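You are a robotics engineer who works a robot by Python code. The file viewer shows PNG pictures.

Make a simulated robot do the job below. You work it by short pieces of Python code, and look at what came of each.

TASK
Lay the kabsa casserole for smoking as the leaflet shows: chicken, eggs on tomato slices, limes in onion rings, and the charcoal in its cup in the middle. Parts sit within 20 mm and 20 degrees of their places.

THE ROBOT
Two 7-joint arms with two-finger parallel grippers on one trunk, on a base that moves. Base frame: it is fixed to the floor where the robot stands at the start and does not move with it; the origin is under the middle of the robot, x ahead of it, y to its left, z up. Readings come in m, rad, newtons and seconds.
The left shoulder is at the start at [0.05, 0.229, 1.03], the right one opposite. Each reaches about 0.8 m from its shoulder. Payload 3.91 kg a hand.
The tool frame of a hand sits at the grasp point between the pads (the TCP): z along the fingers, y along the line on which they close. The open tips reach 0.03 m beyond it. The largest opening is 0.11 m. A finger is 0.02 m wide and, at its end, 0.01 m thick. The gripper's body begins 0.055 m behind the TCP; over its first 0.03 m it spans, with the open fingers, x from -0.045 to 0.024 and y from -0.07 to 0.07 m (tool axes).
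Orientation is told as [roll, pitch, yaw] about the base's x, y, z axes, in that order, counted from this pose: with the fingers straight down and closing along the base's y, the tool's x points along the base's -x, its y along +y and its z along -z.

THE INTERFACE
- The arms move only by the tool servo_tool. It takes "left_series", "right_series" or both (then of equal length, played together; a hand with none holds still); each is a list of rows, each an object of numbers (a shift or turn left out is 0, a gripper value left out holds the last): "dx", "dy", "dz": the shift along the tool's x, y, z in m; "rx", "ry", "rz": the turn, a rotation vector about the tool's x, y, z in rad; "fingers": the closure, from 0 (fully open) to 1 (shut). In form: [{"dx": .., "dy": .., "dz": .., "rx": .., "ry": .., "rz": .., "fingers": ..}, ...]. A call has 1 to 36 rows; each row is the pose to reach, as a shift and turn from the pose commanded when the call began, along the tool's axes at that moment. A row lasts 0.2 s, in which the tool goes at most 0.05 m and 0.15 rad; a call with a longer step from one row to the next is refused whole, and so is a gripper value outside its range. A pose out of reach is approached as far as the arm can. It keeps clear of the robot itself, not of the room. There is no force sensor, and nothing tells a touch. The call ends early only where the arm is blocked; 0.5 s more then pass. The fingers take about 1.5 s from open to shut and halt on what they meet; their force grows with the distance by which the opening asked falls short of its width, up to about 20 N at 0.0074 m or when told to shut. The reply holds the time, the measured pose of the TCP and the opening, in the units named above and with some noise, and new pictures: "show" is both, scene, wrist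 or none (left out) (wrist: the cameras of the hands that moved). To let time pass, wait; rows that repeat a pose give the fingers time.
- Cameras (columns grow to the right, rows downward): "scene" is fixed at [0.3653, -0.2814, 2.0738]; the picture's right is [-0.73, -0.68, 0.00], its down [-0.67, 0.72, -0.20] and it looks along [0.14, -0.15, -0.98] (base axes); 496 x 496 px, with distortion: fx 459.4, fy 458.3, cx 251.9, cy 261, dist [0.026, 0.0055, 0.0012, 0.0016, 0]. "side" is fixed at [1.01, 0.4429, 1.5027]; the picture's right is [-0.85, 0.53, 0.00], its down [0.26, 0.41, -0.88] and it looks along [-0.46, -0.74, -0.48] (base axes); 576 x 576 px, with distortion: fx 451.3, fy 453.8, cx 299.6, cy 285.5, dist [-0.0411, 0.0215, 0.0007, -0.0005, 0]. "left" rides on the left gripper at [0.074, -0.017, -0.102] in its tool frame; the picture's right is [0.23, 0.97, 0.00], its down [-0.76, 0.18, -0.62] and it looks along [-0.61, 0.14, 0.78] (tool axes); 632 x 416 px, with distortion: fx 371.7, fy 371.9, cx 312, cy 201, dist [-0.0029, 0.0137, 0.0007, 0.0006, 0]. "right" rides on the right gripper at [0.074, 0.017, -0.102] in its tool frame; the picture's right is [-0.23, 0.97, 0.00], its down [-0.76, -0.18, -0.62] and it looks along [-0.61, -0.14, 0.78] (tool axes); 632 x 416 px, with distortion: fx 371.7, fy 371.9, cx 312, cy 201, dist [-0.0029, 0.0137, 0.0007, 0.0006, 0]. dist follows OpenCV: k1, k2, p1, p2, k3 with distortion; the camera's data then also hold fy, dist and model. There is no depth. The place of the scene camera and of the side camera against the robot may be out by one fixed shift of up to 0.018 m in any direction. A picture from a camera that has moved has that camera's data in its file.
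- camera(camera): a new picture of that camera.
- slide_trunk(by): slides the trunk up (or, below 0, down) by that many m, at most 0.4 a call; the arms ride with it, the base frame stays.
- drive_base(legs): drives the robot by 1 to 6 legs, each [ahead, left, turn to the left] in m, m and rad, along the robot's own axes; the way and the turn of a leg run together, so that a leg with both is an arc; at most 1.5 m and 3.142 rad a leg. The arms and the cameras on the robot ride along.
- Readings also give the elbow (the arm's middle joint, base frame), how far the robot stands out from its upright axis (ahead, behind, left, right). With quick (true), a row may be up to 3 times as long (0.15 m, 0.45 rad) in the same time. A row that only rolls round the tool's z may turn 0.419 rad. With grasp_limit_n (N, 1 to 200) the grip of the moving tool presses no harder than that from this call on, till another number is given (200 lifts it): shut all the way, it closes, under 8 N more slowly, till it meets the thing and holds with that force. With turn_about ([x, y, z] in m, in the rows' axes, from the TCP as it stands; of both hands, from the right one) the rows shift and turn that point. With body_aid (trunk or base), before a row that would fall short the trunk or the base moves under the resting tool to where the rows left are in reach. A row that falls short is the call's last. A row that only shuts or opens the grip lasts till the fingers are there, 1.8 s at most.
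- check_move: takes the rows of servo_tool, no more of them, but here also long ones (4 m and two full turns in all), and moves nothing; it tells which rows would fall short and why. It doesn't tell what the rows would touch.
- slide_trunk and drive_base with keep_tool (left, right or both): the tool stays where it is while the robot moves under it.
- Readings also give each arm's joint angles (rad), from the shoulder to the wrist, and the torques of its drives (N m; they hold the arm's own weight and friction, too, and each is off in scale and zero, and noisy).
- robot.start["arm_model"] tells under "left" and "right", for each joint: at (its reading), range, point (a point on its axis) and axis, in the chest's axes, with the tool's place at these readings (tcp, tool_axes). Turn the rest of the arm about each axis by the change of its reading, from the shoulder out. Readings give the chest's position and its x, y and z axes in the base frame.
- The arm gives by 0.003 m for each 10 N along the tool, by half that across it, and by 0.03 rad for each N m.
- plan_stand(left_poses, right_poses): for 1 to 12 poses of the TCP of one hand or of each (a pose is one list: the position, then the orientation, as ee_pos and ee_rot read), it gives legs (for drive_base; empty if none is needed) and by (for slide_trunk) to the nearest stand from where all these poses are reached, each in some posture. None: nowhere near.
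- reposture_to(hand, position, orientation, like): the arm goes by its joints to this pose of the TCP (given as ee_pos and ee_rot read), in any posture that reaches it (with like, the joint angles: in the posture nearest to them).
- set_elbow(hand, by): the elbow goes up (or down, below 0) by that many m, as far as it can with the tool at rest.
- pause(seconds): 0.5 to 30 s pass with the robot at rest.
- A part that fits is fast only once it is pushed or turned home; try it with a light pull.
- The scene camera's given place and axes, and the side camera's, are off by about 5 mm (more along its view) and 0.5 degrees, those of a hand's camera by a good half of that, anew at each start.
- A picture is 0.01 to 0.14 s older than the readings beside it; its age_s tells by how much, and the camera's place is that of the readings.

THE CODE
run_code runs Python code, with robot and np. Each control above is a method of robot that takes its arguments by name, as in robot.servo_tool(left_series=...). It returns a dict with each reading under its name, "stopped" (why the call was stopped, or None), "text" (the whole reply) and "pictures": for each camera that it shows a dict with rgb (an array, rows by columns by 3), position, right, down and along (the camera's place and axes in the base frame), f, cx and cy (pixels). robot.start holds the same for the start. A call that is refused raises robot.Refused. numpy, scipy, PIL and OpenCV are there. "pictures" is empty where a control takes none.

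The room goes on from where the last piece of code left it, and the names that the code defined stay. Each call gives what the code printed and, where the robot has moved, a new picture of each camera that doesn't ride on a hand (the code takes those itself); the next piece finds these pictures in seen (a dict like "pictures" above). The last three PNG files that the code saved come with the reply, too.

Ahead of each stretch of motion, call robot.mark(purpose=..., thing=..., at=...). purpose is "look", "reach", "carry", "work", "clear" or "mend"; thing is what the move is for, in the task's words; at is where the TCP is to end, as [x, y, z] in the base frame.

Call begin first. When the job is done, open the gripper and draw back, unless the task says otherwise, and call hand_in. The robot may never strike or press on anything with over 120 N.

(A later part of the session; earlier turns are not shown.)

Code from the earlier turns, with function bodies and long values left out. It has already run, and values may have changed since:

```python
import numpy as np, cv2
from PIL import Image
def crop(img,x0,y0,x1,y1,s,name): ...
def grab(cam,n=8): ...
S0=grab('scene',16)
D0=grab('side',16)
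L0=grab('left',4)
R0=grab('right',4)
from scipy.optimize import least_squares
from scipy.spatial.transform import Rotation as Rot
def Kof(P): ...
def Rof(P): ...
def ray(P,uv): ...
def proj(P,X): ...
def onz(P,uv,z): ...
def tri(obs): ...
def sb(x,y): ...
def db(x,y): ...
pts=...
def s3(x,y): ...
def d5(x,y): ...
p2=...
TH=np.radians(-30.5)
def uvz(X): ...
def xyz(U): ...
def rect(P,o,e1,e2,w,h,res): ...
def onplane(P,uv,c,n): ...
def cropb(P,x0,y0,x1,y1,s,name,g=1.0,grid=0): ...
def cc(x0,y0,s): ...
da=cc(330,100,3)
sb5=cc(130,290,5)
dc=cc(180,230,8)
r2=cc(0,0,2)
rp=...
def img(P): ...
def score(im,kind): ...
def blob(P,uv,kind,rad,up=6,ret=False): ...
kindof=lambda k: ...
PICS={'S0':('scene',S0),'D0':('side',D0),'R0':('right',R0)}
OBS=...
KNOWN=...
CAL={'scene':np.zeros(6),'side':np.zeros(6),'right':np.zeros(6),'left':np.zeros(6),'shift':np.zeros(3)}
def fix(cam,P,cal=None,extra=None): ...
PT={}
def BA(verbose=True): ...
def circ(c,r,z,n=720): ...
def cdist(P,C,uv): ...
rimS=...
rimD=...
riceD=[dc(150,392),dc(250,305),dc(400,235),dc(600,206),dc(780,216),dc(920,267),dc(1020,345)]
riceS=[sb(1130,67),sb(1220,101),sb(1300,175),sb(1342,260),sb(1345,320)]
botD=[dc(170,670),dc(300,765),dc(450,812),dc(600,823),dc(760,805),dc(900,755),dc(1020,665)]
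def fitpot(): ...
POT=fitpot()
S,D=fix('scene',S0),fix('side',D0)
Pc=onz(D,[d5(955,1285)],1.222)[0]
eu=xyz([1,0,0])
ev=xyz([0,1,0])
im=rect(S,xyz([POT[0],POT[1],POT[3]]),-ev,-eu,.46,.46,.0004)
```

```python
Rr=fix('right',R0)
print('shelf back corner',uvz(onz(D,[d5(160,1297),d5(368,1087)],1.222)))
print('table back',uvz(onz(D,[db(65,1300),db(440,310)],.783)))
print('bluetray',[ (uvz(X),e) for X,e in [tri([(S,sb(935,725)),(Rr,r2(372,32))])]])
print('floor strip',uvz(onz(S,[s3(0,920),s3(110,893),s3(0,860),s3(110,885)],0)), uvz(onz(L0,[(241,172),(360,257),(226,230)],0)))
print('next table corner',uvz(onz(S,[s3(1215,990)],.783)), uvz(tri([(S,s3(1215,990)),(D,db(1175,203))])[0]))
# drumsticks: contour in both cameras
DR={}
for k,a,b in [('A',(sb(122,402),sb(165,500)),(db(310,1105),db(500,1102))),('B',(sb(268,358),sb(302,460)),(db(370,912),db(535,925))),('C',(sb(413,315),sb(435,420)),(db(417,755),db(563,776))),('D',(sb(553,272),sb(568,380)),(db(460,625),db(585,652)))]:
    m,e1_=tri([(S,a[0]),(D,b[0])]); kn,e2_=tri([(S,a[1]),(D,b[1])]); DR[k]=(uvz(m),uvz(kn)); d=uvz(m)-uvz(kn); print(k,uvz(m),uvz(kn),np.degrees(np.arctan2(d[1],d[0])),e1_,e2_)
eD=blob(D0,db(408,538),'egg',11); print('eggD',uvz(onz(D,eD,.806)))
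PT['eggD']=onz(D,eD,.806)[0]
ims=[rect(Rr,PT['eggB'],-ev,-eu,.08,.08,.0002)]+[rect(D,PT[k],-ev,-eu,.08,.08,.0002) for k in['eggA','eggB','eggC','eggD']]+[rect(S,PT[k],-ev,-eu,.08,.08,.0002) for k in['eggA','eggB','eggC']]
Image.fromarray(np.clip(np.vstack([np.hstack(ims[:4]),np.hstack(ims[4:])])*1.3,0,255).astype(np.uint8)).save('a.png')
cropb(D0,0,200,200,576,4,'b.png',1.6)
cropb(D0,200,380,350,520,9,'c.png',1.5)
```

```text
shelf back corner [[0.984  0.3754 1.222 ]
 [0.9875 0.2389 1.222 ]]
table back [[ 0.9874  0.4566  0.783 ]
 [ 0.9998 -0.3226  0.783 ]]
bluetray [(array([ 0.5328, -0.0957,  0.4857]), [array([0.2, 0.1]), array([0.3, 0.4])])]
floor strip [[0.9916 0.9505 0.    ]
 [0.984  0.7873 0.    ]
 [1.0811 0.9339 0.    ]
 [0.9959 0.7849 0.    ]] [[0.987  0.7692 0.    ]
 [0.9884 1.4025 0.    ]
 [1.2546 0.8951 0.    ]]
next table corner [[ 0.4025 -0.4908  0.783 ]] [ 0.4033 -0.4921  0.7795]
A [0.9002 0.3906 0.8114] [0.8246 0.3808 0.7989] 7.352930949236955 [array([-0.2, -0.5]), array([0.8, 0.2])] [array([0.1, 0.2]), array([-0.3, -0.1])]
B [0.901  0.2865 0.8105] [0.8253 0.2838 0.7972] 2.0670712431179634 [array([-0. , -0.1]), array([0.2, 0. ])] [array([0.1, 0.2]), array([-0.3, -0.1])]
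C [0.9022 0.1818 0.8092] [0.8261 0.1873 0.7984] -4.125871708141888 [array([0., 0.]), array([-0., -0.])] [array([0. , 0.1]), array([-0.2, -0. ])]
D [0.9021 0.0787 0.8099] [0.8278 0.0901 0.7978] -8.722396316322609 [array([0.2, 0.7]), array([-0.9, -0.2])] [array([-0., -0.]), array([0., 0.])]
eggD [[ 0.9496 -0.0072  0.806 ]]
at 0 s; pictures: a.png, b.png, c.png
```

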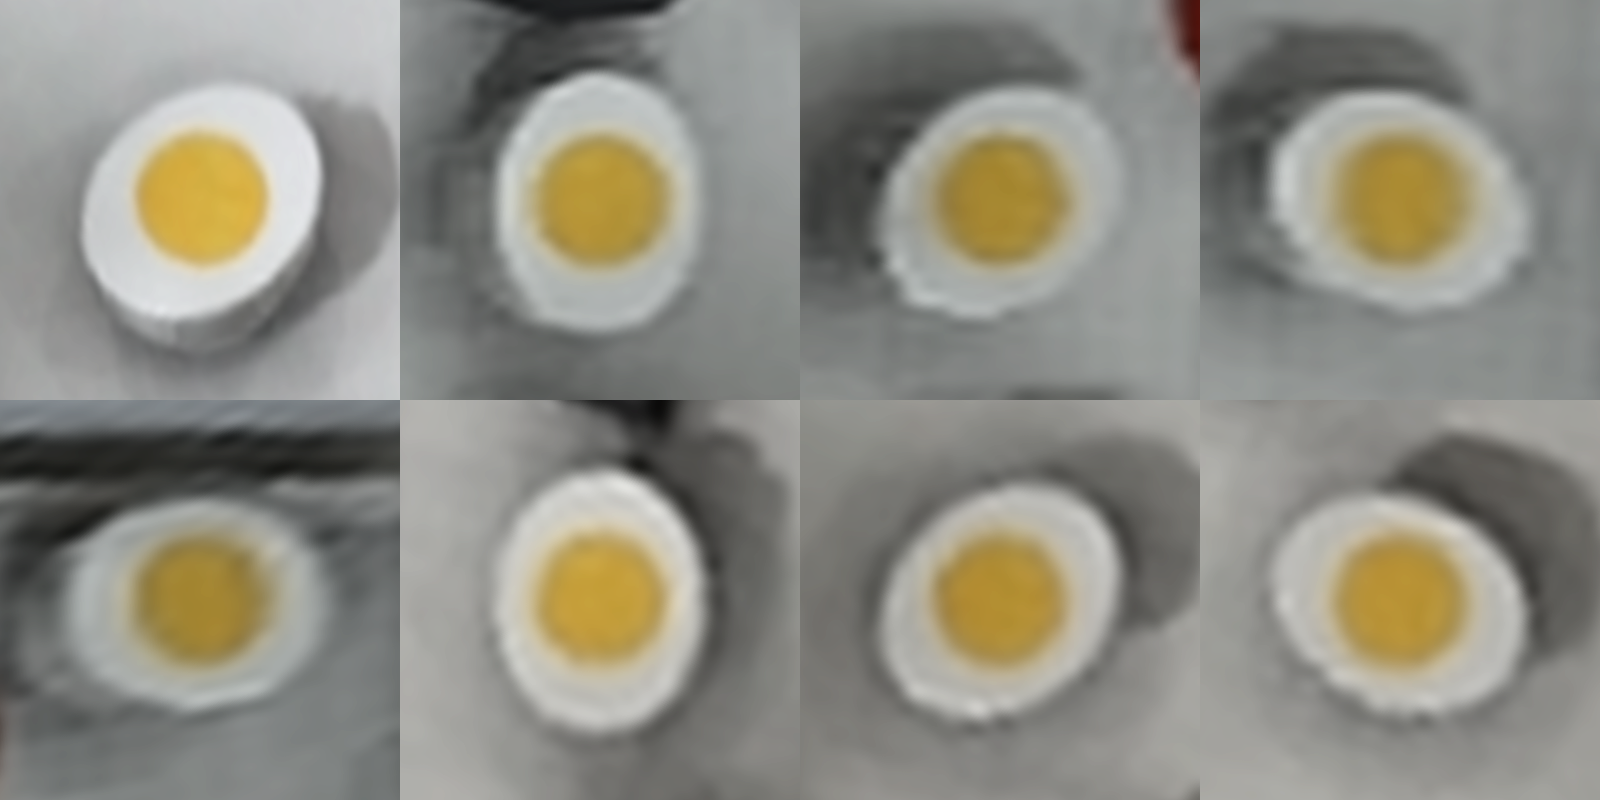

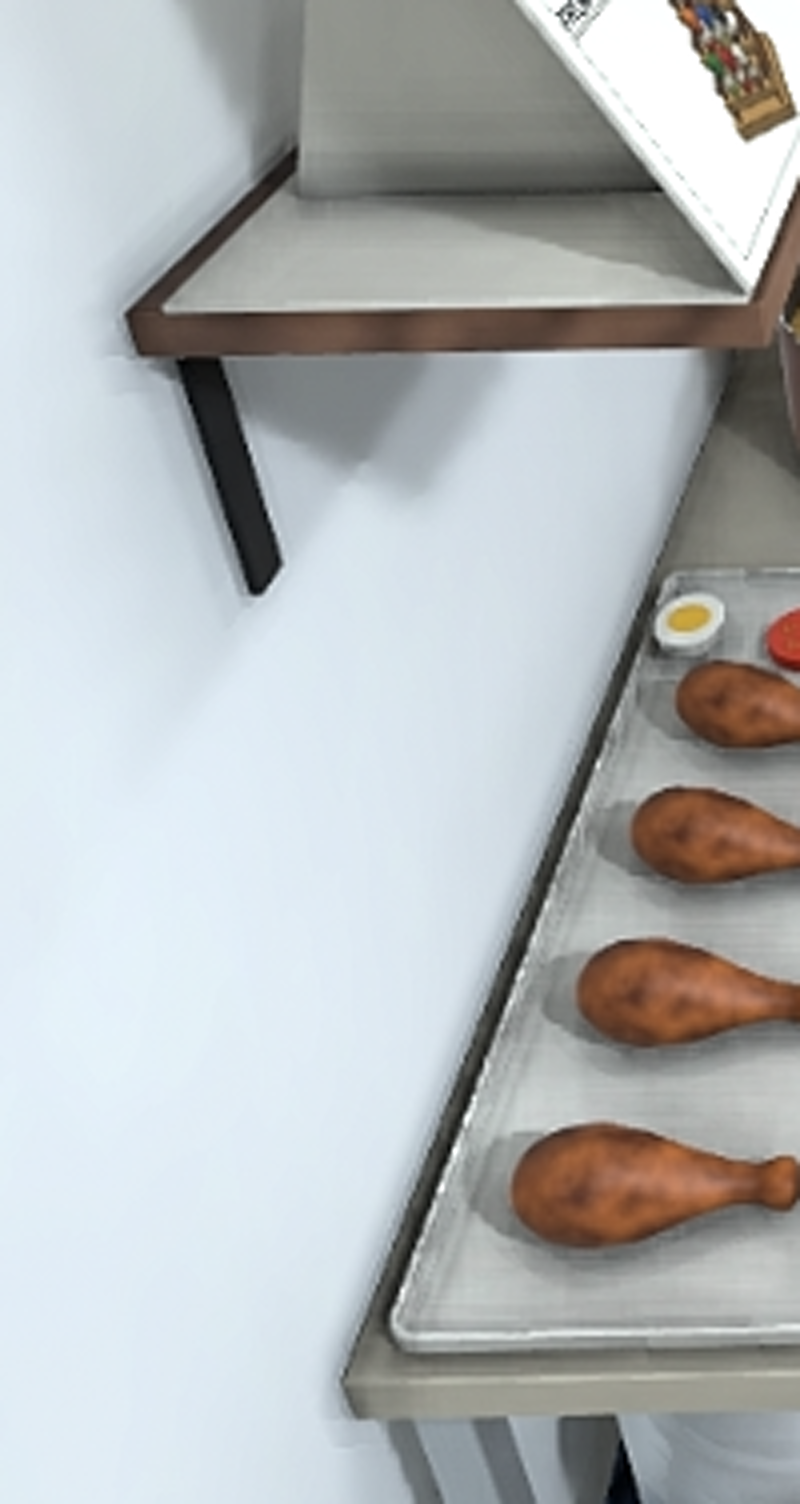

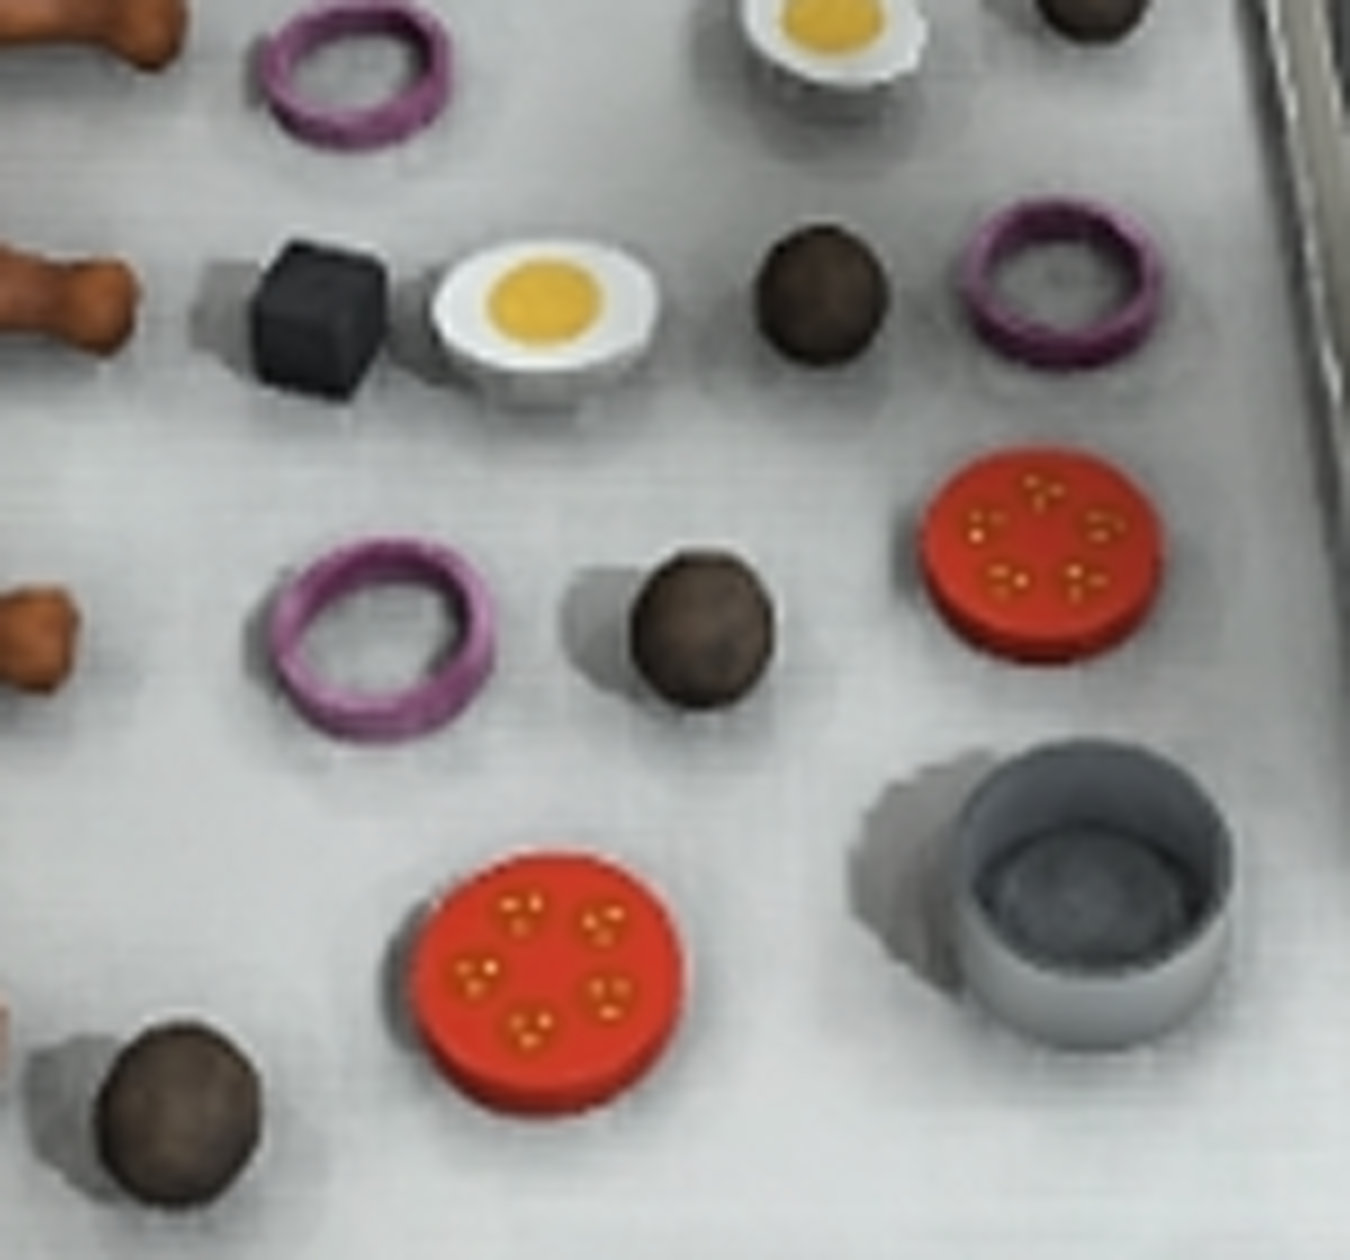

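```python
AM=robot.start['arm_model']['right']; AT=np.array(AM['at']); RNG=np.array(AM['range']); AP=np.array(AM['point']); AX=np.array(AM['axis']); AX/=np.linalg.norm(AX,axis=1)[:,None]
def rodr(a,t):
    K=np.array([[0,-a[2],a[1]],[a[2],0,-a[0]],[-a[1],a[0],0]]); return np.eye(3)+np.sin(t)*K+(1-np.cos(t))*K@K
def fk(q):
    R=np.eye(3);t=np.zeros(3);P=[];A=[]
    for i in range(7):
        P.append(R@AP[i]+t);A.append(R@AX[i]); Ri=rodr(AX[i],q[i]-AT[i]); t=t+R@(AP[i]-Ri@AP[i]); R=R@Ri
    return R@np.array(AM['tcp'])+t,R@np.array(AM['tool_axes']).T,np.array(P),np.array(A)
def ori(psi,tilt=0):
    a=np.radians(psi)+TH;t=np.radians(tilt);h=np.array([np.cos(a),np.sin(a),0]);ez=np.array([0,0,1.])
    x=h*np.cos(t)+ez*np.sin(t);z=-ez*np.cos(t)+h*np.sin(t); return np.c_[x,np.cross(z,x),z]
def ik(p,R,q,ez=None,it=60):
    q=q.copy()
    for _ in range(it):
        pp,RR,P,A=fk(q); e=np.r_[p-pp,Rot.from_matrix(R@RR.T).as_rotvec()*.3]
        J=np.vstack([np.cross(A,pp-P).T,A.T*.3])
        if ez is not None:
            Je=np.r_[np.cross(A[:3],P[3]-P[:3])[:,2],np.zeros(4)]; J=np.vstack([J,.05*Je]); e=np.r_[e,.05*(ez-P[3][2])]
        dq=np.linalg.solve(J.T@J+1e-5*np.eye(7),J.T@e); dq*=min(1,.2/(np.abs(dq).max()+1e-9)); q=np.clip(q+dq,RNG[:,0],RNG[:,1])
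        if np.abs(dq).max()<1e-4:break
    return q,np.linalg.norm(e[:6])
PC=POT[:2]; 
def pp(r,a): return PC+r*np.array([np.cos(np.radians(a)),np.sin(np.radians(a))])
tests=[('drumA',[.893,.39,.795],7,25),('drumAup',[.87,.36,.86],7,25),('drumC',[.895,.182,.795],-4,12),('eggD',[.95,-.007,.795],-60,35),('cup',[.603,.355,.79],60,0),('limeD',[.588,.081,.795],45,0),('limeDup',[.588,.081,.93],30,0),('eggC',[.62,-.004,.795],65,0),('ringB',[.6,.179,.787],30,0),('limeA',[.782,.4,.795],45,0),
('far',[*pp(.129,0),.865],0,20),('farup',[*pp(.129,0),.92],0,20),('right',[*pp(.129,-90),.865],-90,15),('rightup',[*pp(.129,-90),.92],-90,15),('left',[*pp(.129,90),.865],90,0),('near',[*pp(.129,180),.865],0,0),
('dFR',[*pp(.118,-45),.87],-45,25),('dFRup',[*pp(.118,-45),.93],-45,25),('dFL',[*pp(.118,45),.87],45,25),('dNL',[*pp(.118,135),.93],135,12),('dNR',[*pp(.118,-135),.93],-135,12),('ringF',[*pp(.067,0),.92],0,0),('ringR',[*pp(.067,-90),.92],-45,0)]
def evalstand(u0,v0,hd,zc):
    b=xyz([u0,v0,zc]); Rb=rodr(np.array([0,0,1.]),np.radians(hd)); print('base',b,'shoulder',uvz(b+Rb@[.05,-.229,0]),'knee u',uvz(b+Rb@[.235,-.19,0])[0])
    for n,tip,psi,t in tests:
        R=ori(psi,t); p=xyz(tip)-.03*R[:,2]; q0=np.array([1.5,.8,-1.2,1.2,-1.3,1.6,0])
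        q,e=ik(Rb.T@(p-b),Rb.T@R,q0,ez=0.0); P=fk(q)[2]
        print(f'{n:8s}',q.round(2),'err %.4f'%e,'reach %.3f'%np.linalg.norm(P[5]-P[1]),'wrist',uvz(b+Rb@P[5]).round(2),'elbow',uvz(b+Rb@P[3]).round(2))
evalstand(.205,.20,0,1.10)
```

```text
base [0.2781 0.0683 1.1   ] shoulder [0.3643 0.0281 1.1   ] knee u 0.5039151416662923
drumA    [ 1.61  0.23 -2.12  0.87 -1.61  0.97  1.18] err 0.0000 reach 0.570 wrist [0.8  0.38 0.99] elbow [0.65 0.14 1.1 ]
drumAup  [ 1.58  0.46 -1.73  1.21 -1.92  1.27  1.25] err 0.0000 reach 0.525 wrist [0.78 0.35 1.06] elbow [0.67 0.07 1.1 ]
drumC    [ 1.6   0.8  -1.93  1.25 -1.64  1.16  1.1 ] err 0.0000 reach 0.518 wrist [0.85 0.19 1.01] elbow [ 0.67 -0.04  1.1 ]
eggD     [ 1.62  0.86 -2.14  1.09 -1.9   1.29  1.96] err 0.0000 reach 0.542 wrist [0.89 0.1  0.98] elbow [ 0.66 -0.06  1.1 ]
cup      [ 1.59  0.44 -1.88  1.78 -1.62  1.27  0.83] err 0.0000 reach 0.415 wrist [0.6  0.35 1.01] elbow [0.67 0.08 1.1 ]
limeD    [ 1.77  1.45 -2.16  2.45 -1.87  1.3   0.78] err 0.0000 reach 0.245 wrist [0.59 0.08 1.02] elbow [ 0.57 -0.21  1.1 ]
limeDup  [ 1.39  1.49 -1.16  2.48 -1.39  1.73  1.02] err 0.0000 reach 0.235 wrist [0.59 0.08 1.15] elbow [ 0.56 -0.21  1.1 ]
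eggC     [ 1.45  1.77 -1.82  2.35 -1.82  1.3   0.01] err 0.0000 reach 0.271 wrist [ 0.62 -0.    1.01] elbow [ 0.48 -0.26  1.1 ]
ringB    [ 1.62  1.03 -1.98  2.27 -1.8   1.27  1.28] err 0.0000 reach 0.295 wrist [0.6  0.18 1.01] elbow [ 0.65 -0.1   1.1 ]
limeA    [ 1.6   0.22 -1.99  0.91 -1.29  1.26  0.39] err 0.0000 reach 0.566 wrist [0.78 0.4  1.02] elbow [0.65 0.14 1.1 ]
far      [ 1.47  1.65 -1.59  1.06 -1.48  1.12 -0.06] err 0.0000 reach 0.546 wrist [ 0.81 -0.28  1.07] elbow [ 0.52 -0.24  1.1 ]
farup    [ 1.65  1.65 -1.54  1.06 -1.61  1.31 -0.06] err 0.0000 reach 0.546 wrist [ 0.81 -0.28  1.13] elbow [ 0.52 -0.24  1.1 ]
right    [ 1.54  1.8  -1.64  1.04 -1.77  1.43  1.36] err 0.0000 reach 0.549 wrist [ 0.76 -0.35  1.08] elbow [ 0.47 -0.26  1.1 ]
rightup  [ 1.61  1.8  -1.47  1.03 -1.9   1.62  1.31] err 0.0000 reach 0.550 wrist [ 0.76 -0.35  1.13] elbow [ 0.48 -0.26  1.1 ]
left     [ 1.56  1.78 -1.61  1.69 -1.57  1.52 -1.13] err 0.0000 reach 0.435 wrist [ 0.76 -0.15  1.08] elbow [ 0.48 -0.26  1.1 ]
near     [ 1.57  2.27 -1.62  1.81 -1.58  1.52  0.07] err 0.0000 reach 0.408 wrist [ 0.63 -0.28  1.09] elbow [ 0.33 -0.28  1.1 ]
dFR      [ 1.53  1.78 -1.65  1.19 -1.83  1.15  0.81] err 0.0000 reach 0.528 wrist [ 0.78 -0.3   1.07] elbow [ 0.48 -0.26  1.1 ]
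dFRup    [ 1.61  1.78 -1.49  1.19 -1.91  1.35  0.74] err 0.0000 reach 0.527 wrist [ 0.78 -0.3   1.13] elbow [ 0.48 -0.26  1.1 ]
dFL      [ 1.54  1.79 -1.65  1.32 -1.22  1.15 -0.81] err 0.0000 reach 0.507 wrist [ 0.78 -0.26  1.07] elbow [ 0.48 -0.26  1.1 ]
dNL      [ 1.59  2.   -1.44  1.7  -1.38  1.83 -2.08] err 0.0000 reach 0.433 wrist [ 0.71 -0.23  1.15] elbow [ 0.42 -0.28  1.1 ]
dNR      [ 1.57  2.   -1.42  1.36 -1.77  1.84 -3.  ] err 0.3209 reach 0.500 wrist [ 0.71 -0.33  1.15] elbow [ 0.42 -0.28  1.1 ]
ringF    [ 1.56  1.59 -1.41  0.97 -1.66  1.7  -0.09] err 0.0000 reach 0.558 wrist [ 0.83 -0.28  1.14] elbow [ 0.53 -0.23  1.1 ]
ringR    [ 1.62  1.8  -1.45  1.06 -1.66  1.71  0.57] err 0.0000 reach 0.547 wrist [ 0.76 -0.35  1.14] elbow [ 0.48 -0.26  1.1 ]
at 0 s; pictures: none, as the robot has not moved
```

```python
def grab(cam,n=4):
    Ps=[robot.camera(camera=cam)['pictures'][cam] for i in range(n)]
    P=dict(Ps[-1]); P['f32']=np.mean([p['rgb'].astype(np.float32) for p in Ps],0); P['rgb']=np.clip(P['f32']+.5,0,255).astype(np.uint8)
    for k in('position','right','down','along'): P[k]=np.mean([p[k] for p in Ps],0)
    P['sd']=np.std([p['position'] for p in Ps],0)
    return P
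robot.mark(purpose='reach',thing='charcoal cup',at=[float(x) for x in xyz([.603,.355,.825])])
r=robot.slide_trunk(by=0.075,keep_tool='both'); print(r['text'])
S1=grab('scene',3); D1=grab('side',3)
cropb(D1,330,100,576,576,3,'a.png',1.8); cropb(S1,130,290,400,496,5,'b.png',1.8)
```

```text
clock: 1.7
left_ee_pos: [0.5347, 0.2528, 0.9905]
left_ee_rot: [0.001, 0.0, 0.002]
left_width: 0.1097
left_joint angles: [1.503, 0.707, -1.21, 1.4, 1.463, -1.874, 0.668]
left_joint torques: [16.72, 0.85, 6.57, 0.04, 0.15, -0.19, 0.08]
left_elbow: [0.2966, 0.4146, 1.0943]
right_ee_pos: [0.3921, -0.1416, 1.044]
right_ee_rot: [0.0, 0.0, -0.001]
right_width: 0.1097
right_joint angles: [1.688, 0.684, -1.271, 1.943, -1.34, 1.883, -1.833]
right_joint torques: [12.25, -0.8, 6.72, -2.78, 0.13, 0.2, -0.2]
right_elbow: [0.3023, -0.4091, 1.1385]
trunk travel left (down, up): [-0.325, 0.178]
robot x, y, heading: [0.0002, 0.0011, 0.002]
stands out: [0.583, 0.295, 0.487, 0.476]
chest position: [-0.0007, 0.0002, 1.1026]
chest axes: [[1.0, 0.0, 0.0001], [0.0, 1.0, 0.0], [-0.0001, 0.0, 1.0]]
at 2 s; pictures: scene, side, a.png, b.png
```

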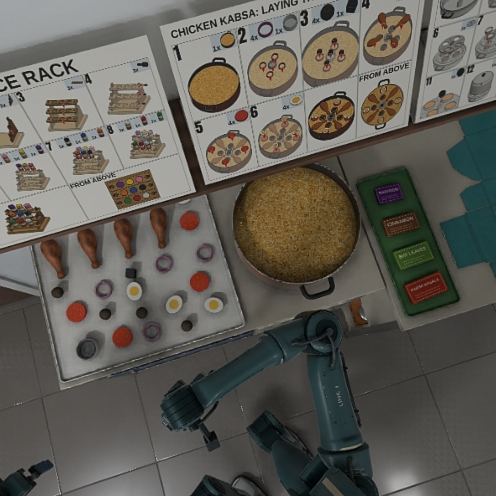

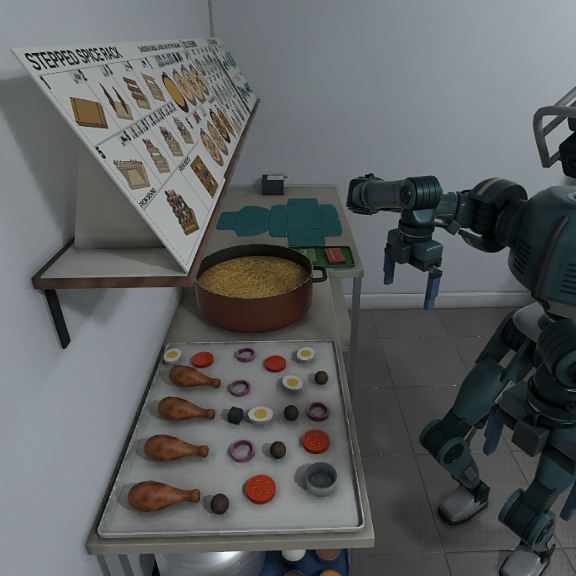

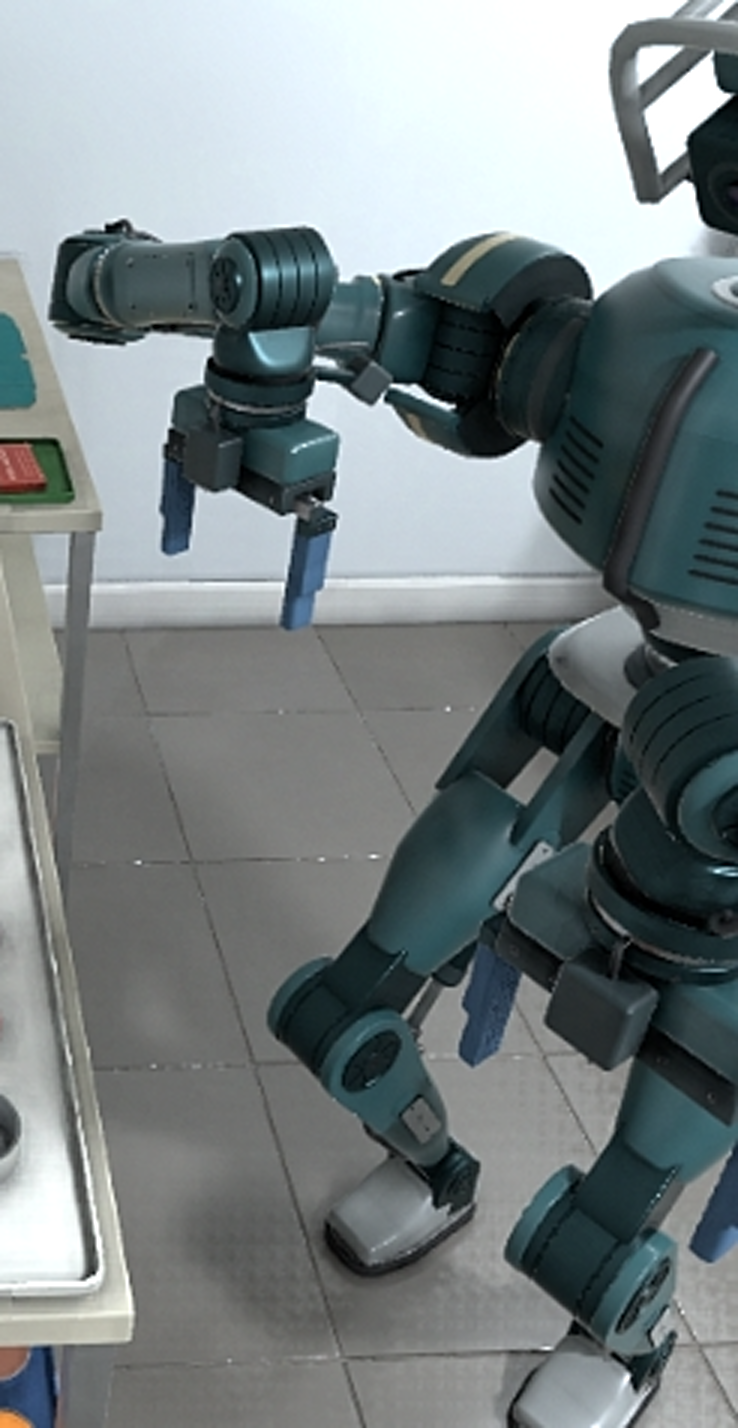

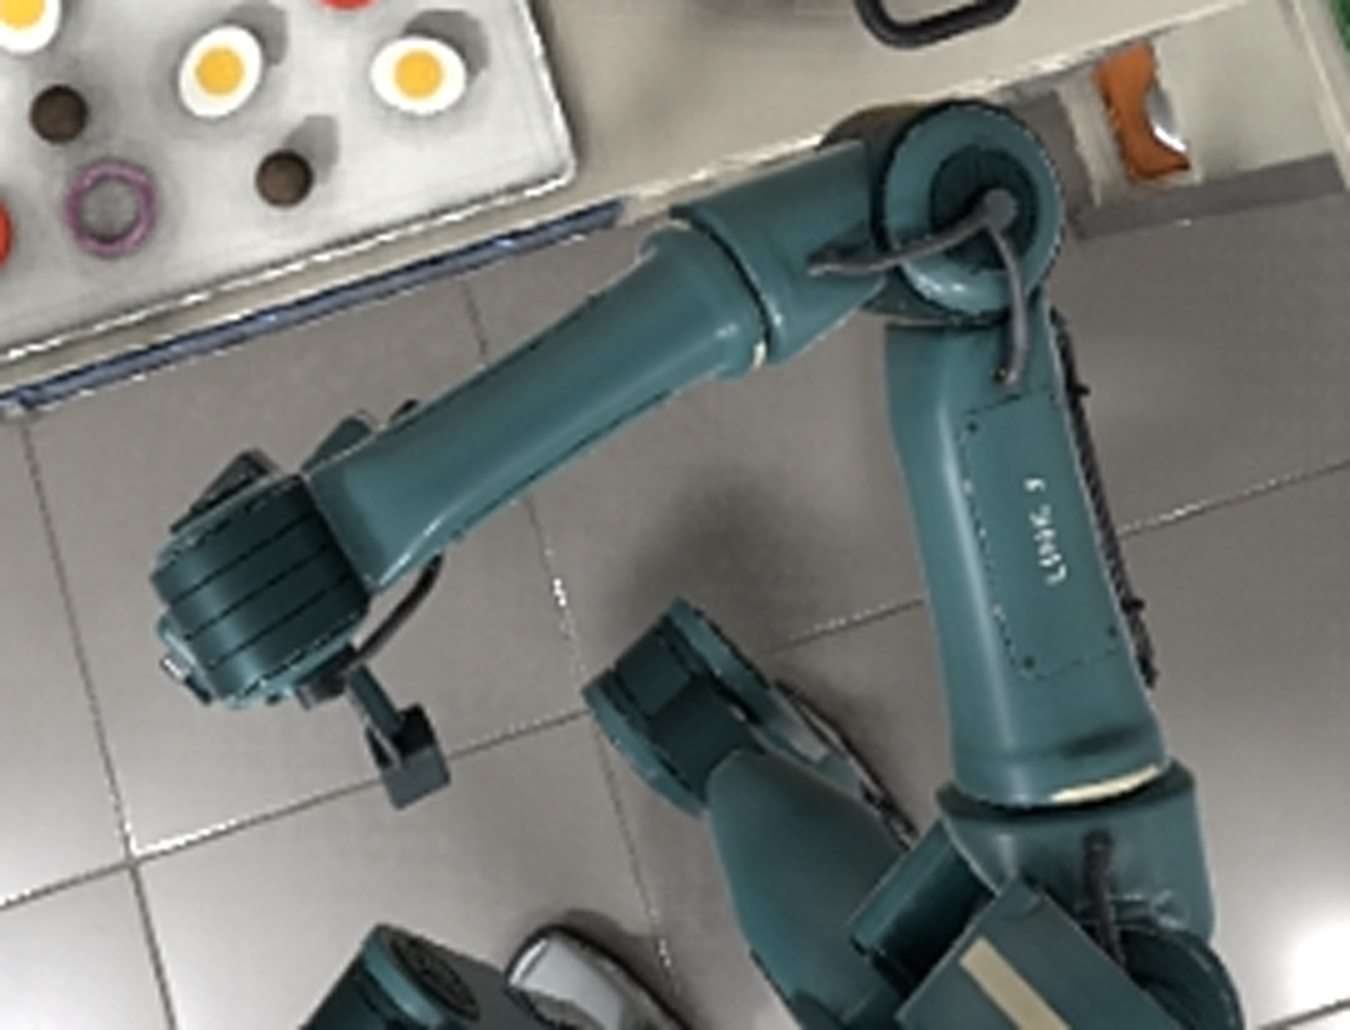

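```python
S,D=fix('scene',S1),fix('side',D1)
print('knee',tri([(S,sb5(585,692)),(D,da(323,1075))]),tri([(S,sb5(680,598)),(D,da(269,1018))]))
print('toe',onz(D,[da(326,1235),da(365,1272)],0.005), onz(S,[sb5(545,928),sb5(508,975)],0.02))
print('legs',uvz(onz(S,[sb5(1075,222)],0.0)),uvz(onz(Rr,[r2(835,85)],0.0)))
evalstand(.245,.24,-17,1.103)
```

```text
knee (array([ 0.2146, -0.105 ,  0.4416]), [array([-0. , -1.5]), array([1.7, 0.2])]) (array([ 0.205 , -0.1898,  0.4339]), [array([-0. , -0.5]), array([0.5, 0. ])])
toe [[ 0.0614 -0.1649  0.005 ]
 [ 0.058  -0.1071  0.005 ]] [[0.0711 0.1049 0.02  ]
 [0.0692 0.1516 0.02  ]]
legs [[ 0.4254 -0.4886  0.    ]] [[0.5443 0.4505 0.    ]]
base [0.3329 0.0824 1.103 ] shoulder [0.3471 0.029  1.103 ] knee u 0.5178615504260761
drumA    [ 1.61 -0.13 -2.25  0.74 -1.42  0.91  1.07] err 0.0000 reach 0.583 wrist [0.8  0.38 0.99] elbow [0.63 0.16 1.1 ]
drumAup  [ 1.58  0.14 -1.75  1.12 -1.89  1.23  1.19] err 0.0000 reach 0.538 wrist [0.78 0.35 1.06] elbow [0.65 0.08 1.1 ]
drumC    [ 1.6   0.46 -1.95  1.15 -1.58  1.13  1.03] err 0.0000 reach 0.534 wrist [0.85 0.19 1.01] elbow [ 0.65 -0.02  1.1 ]
eggD     [ 1.61  0.49 -2.2   0.96 -1.81  1.23  1.9 ] err 0.0000 reach 0.560 wrist [0.89 0.1  0.98] elbow [ 0.65 -0.03  1.1 ]
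cup      [ 1.59  0.15 -1.89  1.74 -1.6   1.26  0.77] err 0.0000 reach 0.425 wrist [0.6  0.35 1.01] elbow [0.65 0.07 1.1 ]
limeD    [ 1.63  1.14 -2.01  2.39 -1.84  1.29  0.73] err 0.0000 reach 0.262 wrist [0.59 0.08 1.02] elbow [ 0.55 -0.2   1.1 ]
limeDup  [ 1.53  1.19 -1.33  2.43 -1.42  1.72  0.96] err 0.0000 reach 0.251 wrist [0.59 0.08 1.15] elbow [ 0.54 -0.21  1.1 ]
eggC     [ 1.74  1.43 -2.09  2.29 -1.8   1.29 -0.02] err 0.0000 reach 0.289 wrist [ 0.62 -0.    1.02] elbow [ 0.48 -0.25  1.1 ]
ringB    [ 1.6   0.74 -1.97  2.21 -1.78  1.26  1.21] err 0.0000 reach 0.309 wrist [0.6  0.18 1.01] elbow [ 0.63 -0.1   1.1 ]
limeA    [ 1.6  -0.13 -2.06  0.79 -1.18  1.25  0.3 ] err 0.0000 reach 0.578 wrist [0.78 0.4  1.02] elbow [0.63 0.16 1.1 ]
far      [ 1.6   1.28 -1.74  0.95 -1.44  1.11 -0.11] err 0.0000 reach 0.561 wrist [ 0.81 -0.28  1.07] elbow [ 0.52 -0.23  1.1 ]
farup    [ 1.55  1.28 -1.44  0.95 -1.6   1.31 -0.1 ] err 0.0000 reach 0.561 wrist [ 0.81 -0.28  1.13] elbow [ 0.52 -0.23  1.1 ]
right    [ 1.63  1.43 -1.74  0.93 -1.75  1.41  1.33] err 0.0000 reach 0.563 wrist [ 0.76 -0.35  1.08] elbow [ 0.48 -0.25  1.1 ]
rightup  [ 1.51  1.43 -1.37  0.93 -1.91  1.6   1.28] err 0.0000 reach 0.563 wrist [ 0.76 -0.35  1.13] elbow [ 0.48 -0.25  1.1 ]
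left     [ 1.6   1.43 -1.66  1.61 -1.57  1.51 -1.16] err 0.0000 reach 0.451 wrist [ 0.76 -0.15  1.09] elbow [ 0.48 -0.25  1.1 ]
near     [ 1.56  1.92 -1.62  1.76 -1.58  1.51  0.07] err 0.0000 reach 0.420 wrist [ 0.63 -0.28  1.08] elbow [ 0.33 -0.28  1.1 ]
dFR      [ 1.63  1.42 -1.76  1.09 -1.8   1.13  0.78] err 0.0000 reach 0.542 wrist [ 0.78 -0.3   1.07] elbow [ 0.48 -0.25  1.1 ]
dFRup    [ 1.53  1.42 -1.42  1.1  -1.91  1.33  0.72] err 0.0000 reach 0.542 wrist [ 0.78 -0.3   1.13] elbow [ 0.48 -0.25  1.1 ]
dFL      [ 1.63  1.43 -1.75  1.23 -1.2   1.15 -0.84] err 0.0000 reach 0.521 wrist [ 0.78 -0.26  1.07] elbow [ 0.48 -0.25  1.1 ]
dNL      [ 1.68  1.65 -1.54  1.63 -1.39  1.82 -2.1 ] err 0.0000 reach 0.447 wrist [ 0.71 -0.23  1.15] elbow [ 0.42 -0.27  1.1 ]
dNR      [ 1.69  1.64 -1.54  1.28 -1.79  1.84  2.2 ] err 0.0000 reach 0.512 wrist [ 0.71 -0.33  1.15] elbow [ 0.42 -0.27  1.1 ]
ringF    [ 1.54  1.22 -1.35  0.85 -1.71  1.7  -0.14] err 0.0000 reach 0.572 wrist [ 0.83 -0.28  1.14] elbow [ 0.54 -0.22  1.1 ]
ringR    [ 1.49  1.44 -1.32  0.96 -1.68  1.7   0.53] err 0.0000 reach 0.560 wrist [ 0.76 -0.35  1.14] elbow [ 0.48 -0.25  1.1 ]
at 2 s; pictures: none, as the robot has not moved
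```

```python
th=np.radians(-14)-0.002; tgt=xyz([.235,.24,0])[:2]-[0.0002,0.0011]
V=np.array([[np.sin(th),-(1-np.cos(th))],[1-np.cos(th),np.sin(th)]])/th
al=np.linalg.solve(V,tgt); print(al,th)
r=robot.drive_base(legs=[[float(al[0]),float(al[1]),float(th)]]); print(r['text'])
b=r['robot x, y, heading']; print(uvz([b[0],b[1],0]),np.degrees(b[2]))
R1=grab('right',6); L1=grab('left',6); print(R1['sd'])
cropb(R1,0,0,632,416,2,'a.png')
```

```text
[0.3118 0.1259] -0.24634609527920615
clock: 8.4
left_ee_pos: [0.897, 0.2031, 0.9917]
left_ee_rot: [-0.001, 0.0, -0.241]
left_width: 0.1097
left_joint angles: [1.504, 0.707, -1.208, 1.4, 1.463, -1.876, 0.668]
left_joint torques: [16.02, 0.72, 6.26, 0.42, 0.08, -0.1, 0.08]
left_elbow: [0.7064, 0.4188, 1.09]
right_ee_pos: [0.6636, -0.1447, 1.0448]
right_ee_rot: [0.0, -0.001, -0.243]
right_width: 0.1097
right_joint angles: [1.689, 0.684, -1.269, 1.943, -1.339, 1.883, -1.833]
right_joint torques: [11.62, -1.07, 5.98, -2.45, 0.01, 0.13, -0.12]
right_elbow: [0.5101, -0.3844, 1.1374]
trunk travel left (down, up): [-0.322, 0.181]
robot x, y, heading: [0.3165, 0.0845, -0.242]
stands out: [0.583, 0.295, 0.487, 0.476]
chest position: [0.3164, 0.085, 1.1022]
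chest axes: [[0.971, -0.2389, 0.0], [0.2389, 0.971, 0.0], [0.0, 0.0, 1.0]]
stopped in leg 1: the robot was blocked (the scanner: something stands in the base's way); the commanded pose is now the measured one
[0.2298 0.2334 0.    ] -13.865578642165922
[0. 0. 0.]
at 8 s; pictures: scene, side, a.png
```

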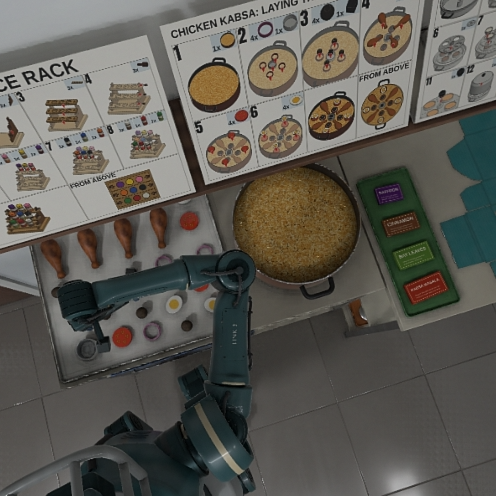

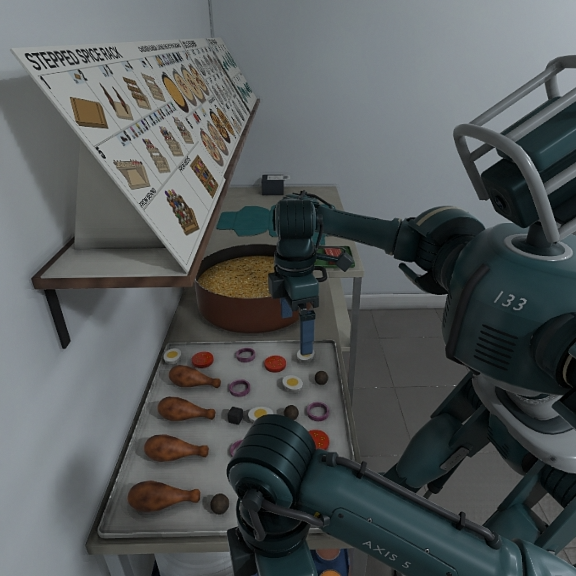

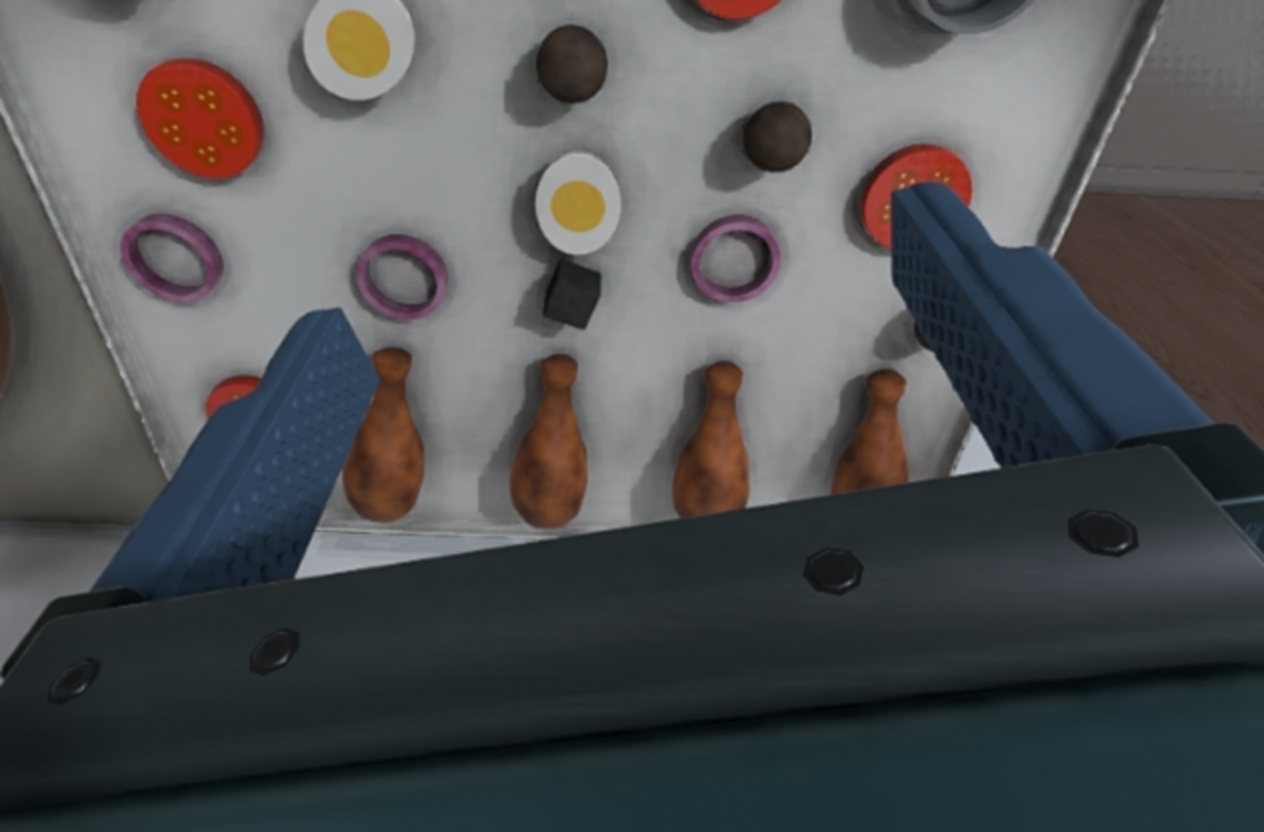

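```python
def blobR(P,X,kind,rad,ret=False):
    # segment in a level plan view through X; returns the pixel of the centre
    res=.0003; im=rect(P,X,-ev,-eu,2*rad,2*rad,res).astype(np.float32)
    s=cv2.GaussianBlur(score(im,kind),(0,0),1.5); h,w=s.shape; yy,xx=np.mgrid[:h,:w]; rr=np.hypot(xx-w/2,yy-h/2)*res
    bg=np.median(s[(rr>rad*.9)&(rr<rad)]); fg=np.percentile(s[rr<.026],85) if kind=='ring' else np.median(s[rr<.008])
    m=(s>bg+(fg-bg)*(.62 if kind=='lime' else .5)).astype(np.uint8)
    cs=[c for c in cv2.findContours(m,cv2.RETR_EXTERNAL,cv2.CHAIN_APPROX_NONE)[0] if len(c)>40]
    c=max(cs,key=lambda c:cv2.pointPolygonTest(cv2.convexHull(c),(w/2,h/2),True))
    (x,y),(a,b),an=cv2.fitEllipse(c); Xc=X+(x*res-rad)*-ev+(y*res-rad)*-eu
    vis=im.astype(np.uint8).copy(); cv2.drawContours(vis,[c],-1,(0,255,0),1)
    return Xc,(a*res,b*res,an),cv2.resize(vis,(240,240))
RAD={'tom':.04,'ring':.036,'egg':.019,'lime':.028}
def addpic(name,P,keys,cam='right',show='a.png'):
    PICS[name]=(cam,P); Q=fix(cam,P); V=[]
    for k in keys:
        Xc,sh,vis=blobR(Q,PT[k],kindof(k),RAD[kindof(k)]); V.append(vis)
        print(k,'off mm',(uvz(Xc-PT[k])*1000).round(1)[:2],'size',np.round(sh,4))
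        OBS.append((name,k,proj(Q,Xc)[0],.5 if kindof(k)!='lime' else 1.))
    while len(V)%5: V.append(V[0]*0)
    if show: Image.fromarray(np.vstack([np.hstack(V[i:i+5]) for i in range(0,len(V),5)])).save(show)
addpic('R1',R1,['tomC','eggB','eggA','limeC','limeB','ringA','ringC','ringD'])
# limes in the fixed cameras: shadows biased the blobs, so use the hand-picked centres
OBS=[o for o in OBS if not(o[1].startswith('lime') and o[0] in('S0','D0'))]
for k in pts:
    if k.startswith('lime'): OBS+=[('S0',k,pts[k][0],.4),('D0',k,pts[k][1],.4)]
OBS.append(('R1','coal',r2(572,294),1.5))
BA()
for k in PT: print(k,uvz(PT[k]))
cropb(L1,0,0,632,416,2,'b.png')
```

```text
tomC off mm [-0.6  0.7] size [ 0.0529  0.0578 52.7559]
eggB off mm [-0.8  0.8] size [  0.0254   0.0255 119.4194]
eggA off mm [-1.   0.3] size [  0.0252   0.0253 101.5594]
limeC off mm [ 0.9 -1.4] size [ 0.0313  0.0377 52.085 ]
limeB off mm [-1.3 -2. ] size [ 0.0324  0.0383 79.4502]
ringA off mm [-0.3 -0.1] size [  0.0481   0.0509 172.3976]
ringC off mm [-0.6  0.6] size [ 0.0468  0.0532 28.1698]
ringD off mm [-1.2  1.2] size [ 0.0469  0.0547 48.3699]
scene [ 0.0011 -0.0007 -0.0026  0.004  -0.0033 -0.0005]
side [-0.0005  0.0018  0.0026  0.004   0.0031 -0.0014]
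right [ 0.0025  0.0003 -0.0028 -0.001  -0.0032  0.0005]
left [ 0.  0.  0.  0. -0. -0.]
shift [ 0.0012 -0.0076 -0.0071]
S0 30 rms 0.24 max 0.85
S0k 1 rms 1.62 max 1.99
D0 30 rms 0.25 max 1.15
D0k 3 rms 0.28 max 0.43
R0 7 rms 0.24 max 0.68
R1 9 rms 0.6 max 1.73
above [ 0.832  -0.4318  1.2808]
coal [0.7731 0.194  0.7985]
cup [0.6027 0.3541 0.8114]
eggA [0.7202 0.1958 0.8048]
eggB [0.6528 0.1001 0.8049]
eggC [ 0.6198 -0.0044  0.8051]
eggic [ 0.8594 -0.2671  1.3323]
handle [ 0.5539 -0.2788  0.8833]
kBR [ 0.8014 -0.4936  1.2233]
kTL [ 0.9445 -0.0727  1.4842]
limeA [0.7786 0.3999 0.8014]
limeB [0.6823 0.2864 0.8004]
limeC [0.6564 0.1903 0.8003]
limeD [0.5861 0.0813 0.8005]
pan1 [ 0.8906 -0.1284  1.3906]
pan5 [ 0.8259 -0.1309  1.2797]
rackBR [ 0.7872 -0.0505  1.2272]
rackabove [0.8101 0.0576 1.2647]
ringA [0.7513 0.2799 0.7911]
ringB [0.5994 0.1787 0.7907]
ringC [0.7737 0.1009 0.7905]
ringD [ 0.7698 -0.0199  0.7907]
tabcorner [0.5221 0.4524 0.7806]
tomA [0.7115 0.365  0.7905]
tomB [0.6082 0.2601 0.791 ]
tomC [0.6949 0.0164 0.7907]
tomD [ 0.8749 -0.0024  0.7913]
tomic [ 0.8581 -0.1651  1.3337]
traycornerFar [ 0.5429 -0.0687  0.7953]
traycornerNear [0.5411 0.4397 0.79  ]
eggD [ 0.9496 -0.0072  0.806 ]
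at 8 s; pictures: a.png, b.png
```

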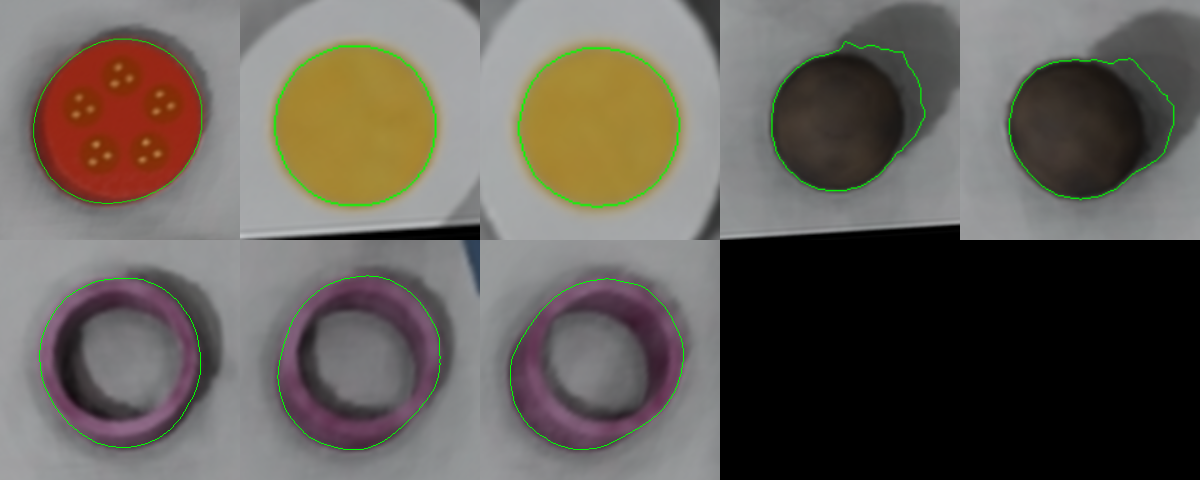

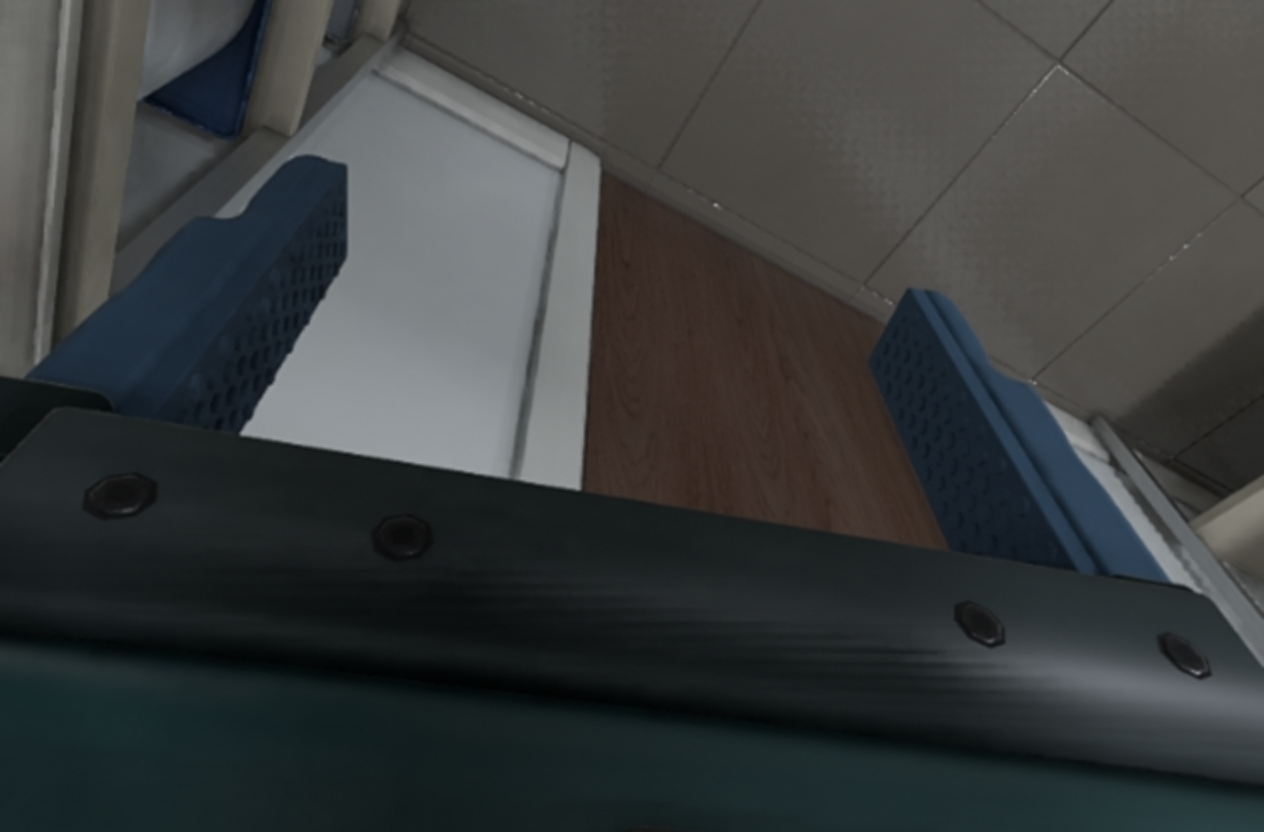

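```python
R_DOWN=np.diag([-1.,1,-1])
def toolR(rpy): return Rot.from_euler('xyz',rpy).as_matrix()@R_DOWN
def mount(P,r):
    R=toolR(r['right_ee_rot']); return R.T@(P['position']-np.array(r['right_ee_pos'])),Rof(P)@R
m0=mount(R0,robot.start); m1=mount(R1,r); print(m0,m1,r['right_ee_rot'],r['right_ee_pos'])
RT=dict(R1); RT['position']=(m0[0]+m1[0])/2; RT['right'],RT['down'],RT['along']=(m0[1]+m1[1])/2
Q=fix('right',RT)
cor=np.array([[.01,-.05485,.03],[-.01,-.05485,.03],[.01,.05485,.03],[-.01,.05485,.03]])
print(proj(Q,cor)*2+.5, proj(RT,cor)*2+.5)
im=cropb(R0,120,120,220,220,8,None,1.8); im2=cropb(R0,420,70,520,170,8,None,1.8)
for p in proj(Q,cor):
    cv2.circle(im,tuple(((p-[120,120]+.5)*8).astype(int)),4,(255,0,0),-1); cv2.circle(im2,tuple(((p-[420,70]+.5)*8).astype(int)),4,(255,0,0),-1)
Image.fromarray(np.hstack([im,im2])).save('a.png')
cropb(D1,370,165,460,320,9,'b.png',1.9)
D2=grab('side',4); cropb(D2,255,185,365,365,8,'c.png',1.9)
_old=score
def score(im,kind):
    if kind=='lime':
        R,G,B=im[...,0],im[...,1],im[...,2]; return -np.log(R+G+B+10)+5*(R-B)/(R+B+10)
    return _old(im,kind)
OBS=[o for o in OBS if not(o[1].startswith('lime') and o[0] in('R0','R1'))]
OBS+=[('R1','limeC',r2(572,64),.6),('R1','limeB',r2(777,136),.6),('R0','limeC',rp['limeC'],.6),('R0','limeD',rp['limeD'],.6)]
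```

```text
(array([ 0.0729,  0.0166, -0.102 ]), array([[-0.2264,  0.974 ,  0.0007],
       [-0.7622, -0.1767, -0.6228],
       [-0.6065, -0.1415,  0.7824]])) (array([ 0.0745,  0.0159, -0.1019]), array([[-0.2252,  0.9743,  0.0004],
       [-0.7628, -0.1761, -0.6221],
       [-0.6061, -0.1404,  0.7829]])) [0.0, -0.001, -0.243] [0.6636, -0.1447, 1.0448]
[[346.6268 300.8099]
 [386.7084 376.2491]
 [886.3709 186.6814]
 [887.346  278.8281]] [[356.4737 299.8604]
 [396.6751 376.5149]
 [908.1458 182.6661]
 [907.5819 276.935 ]]
at 8 s; pictures: a.png, b.png, c.png
```

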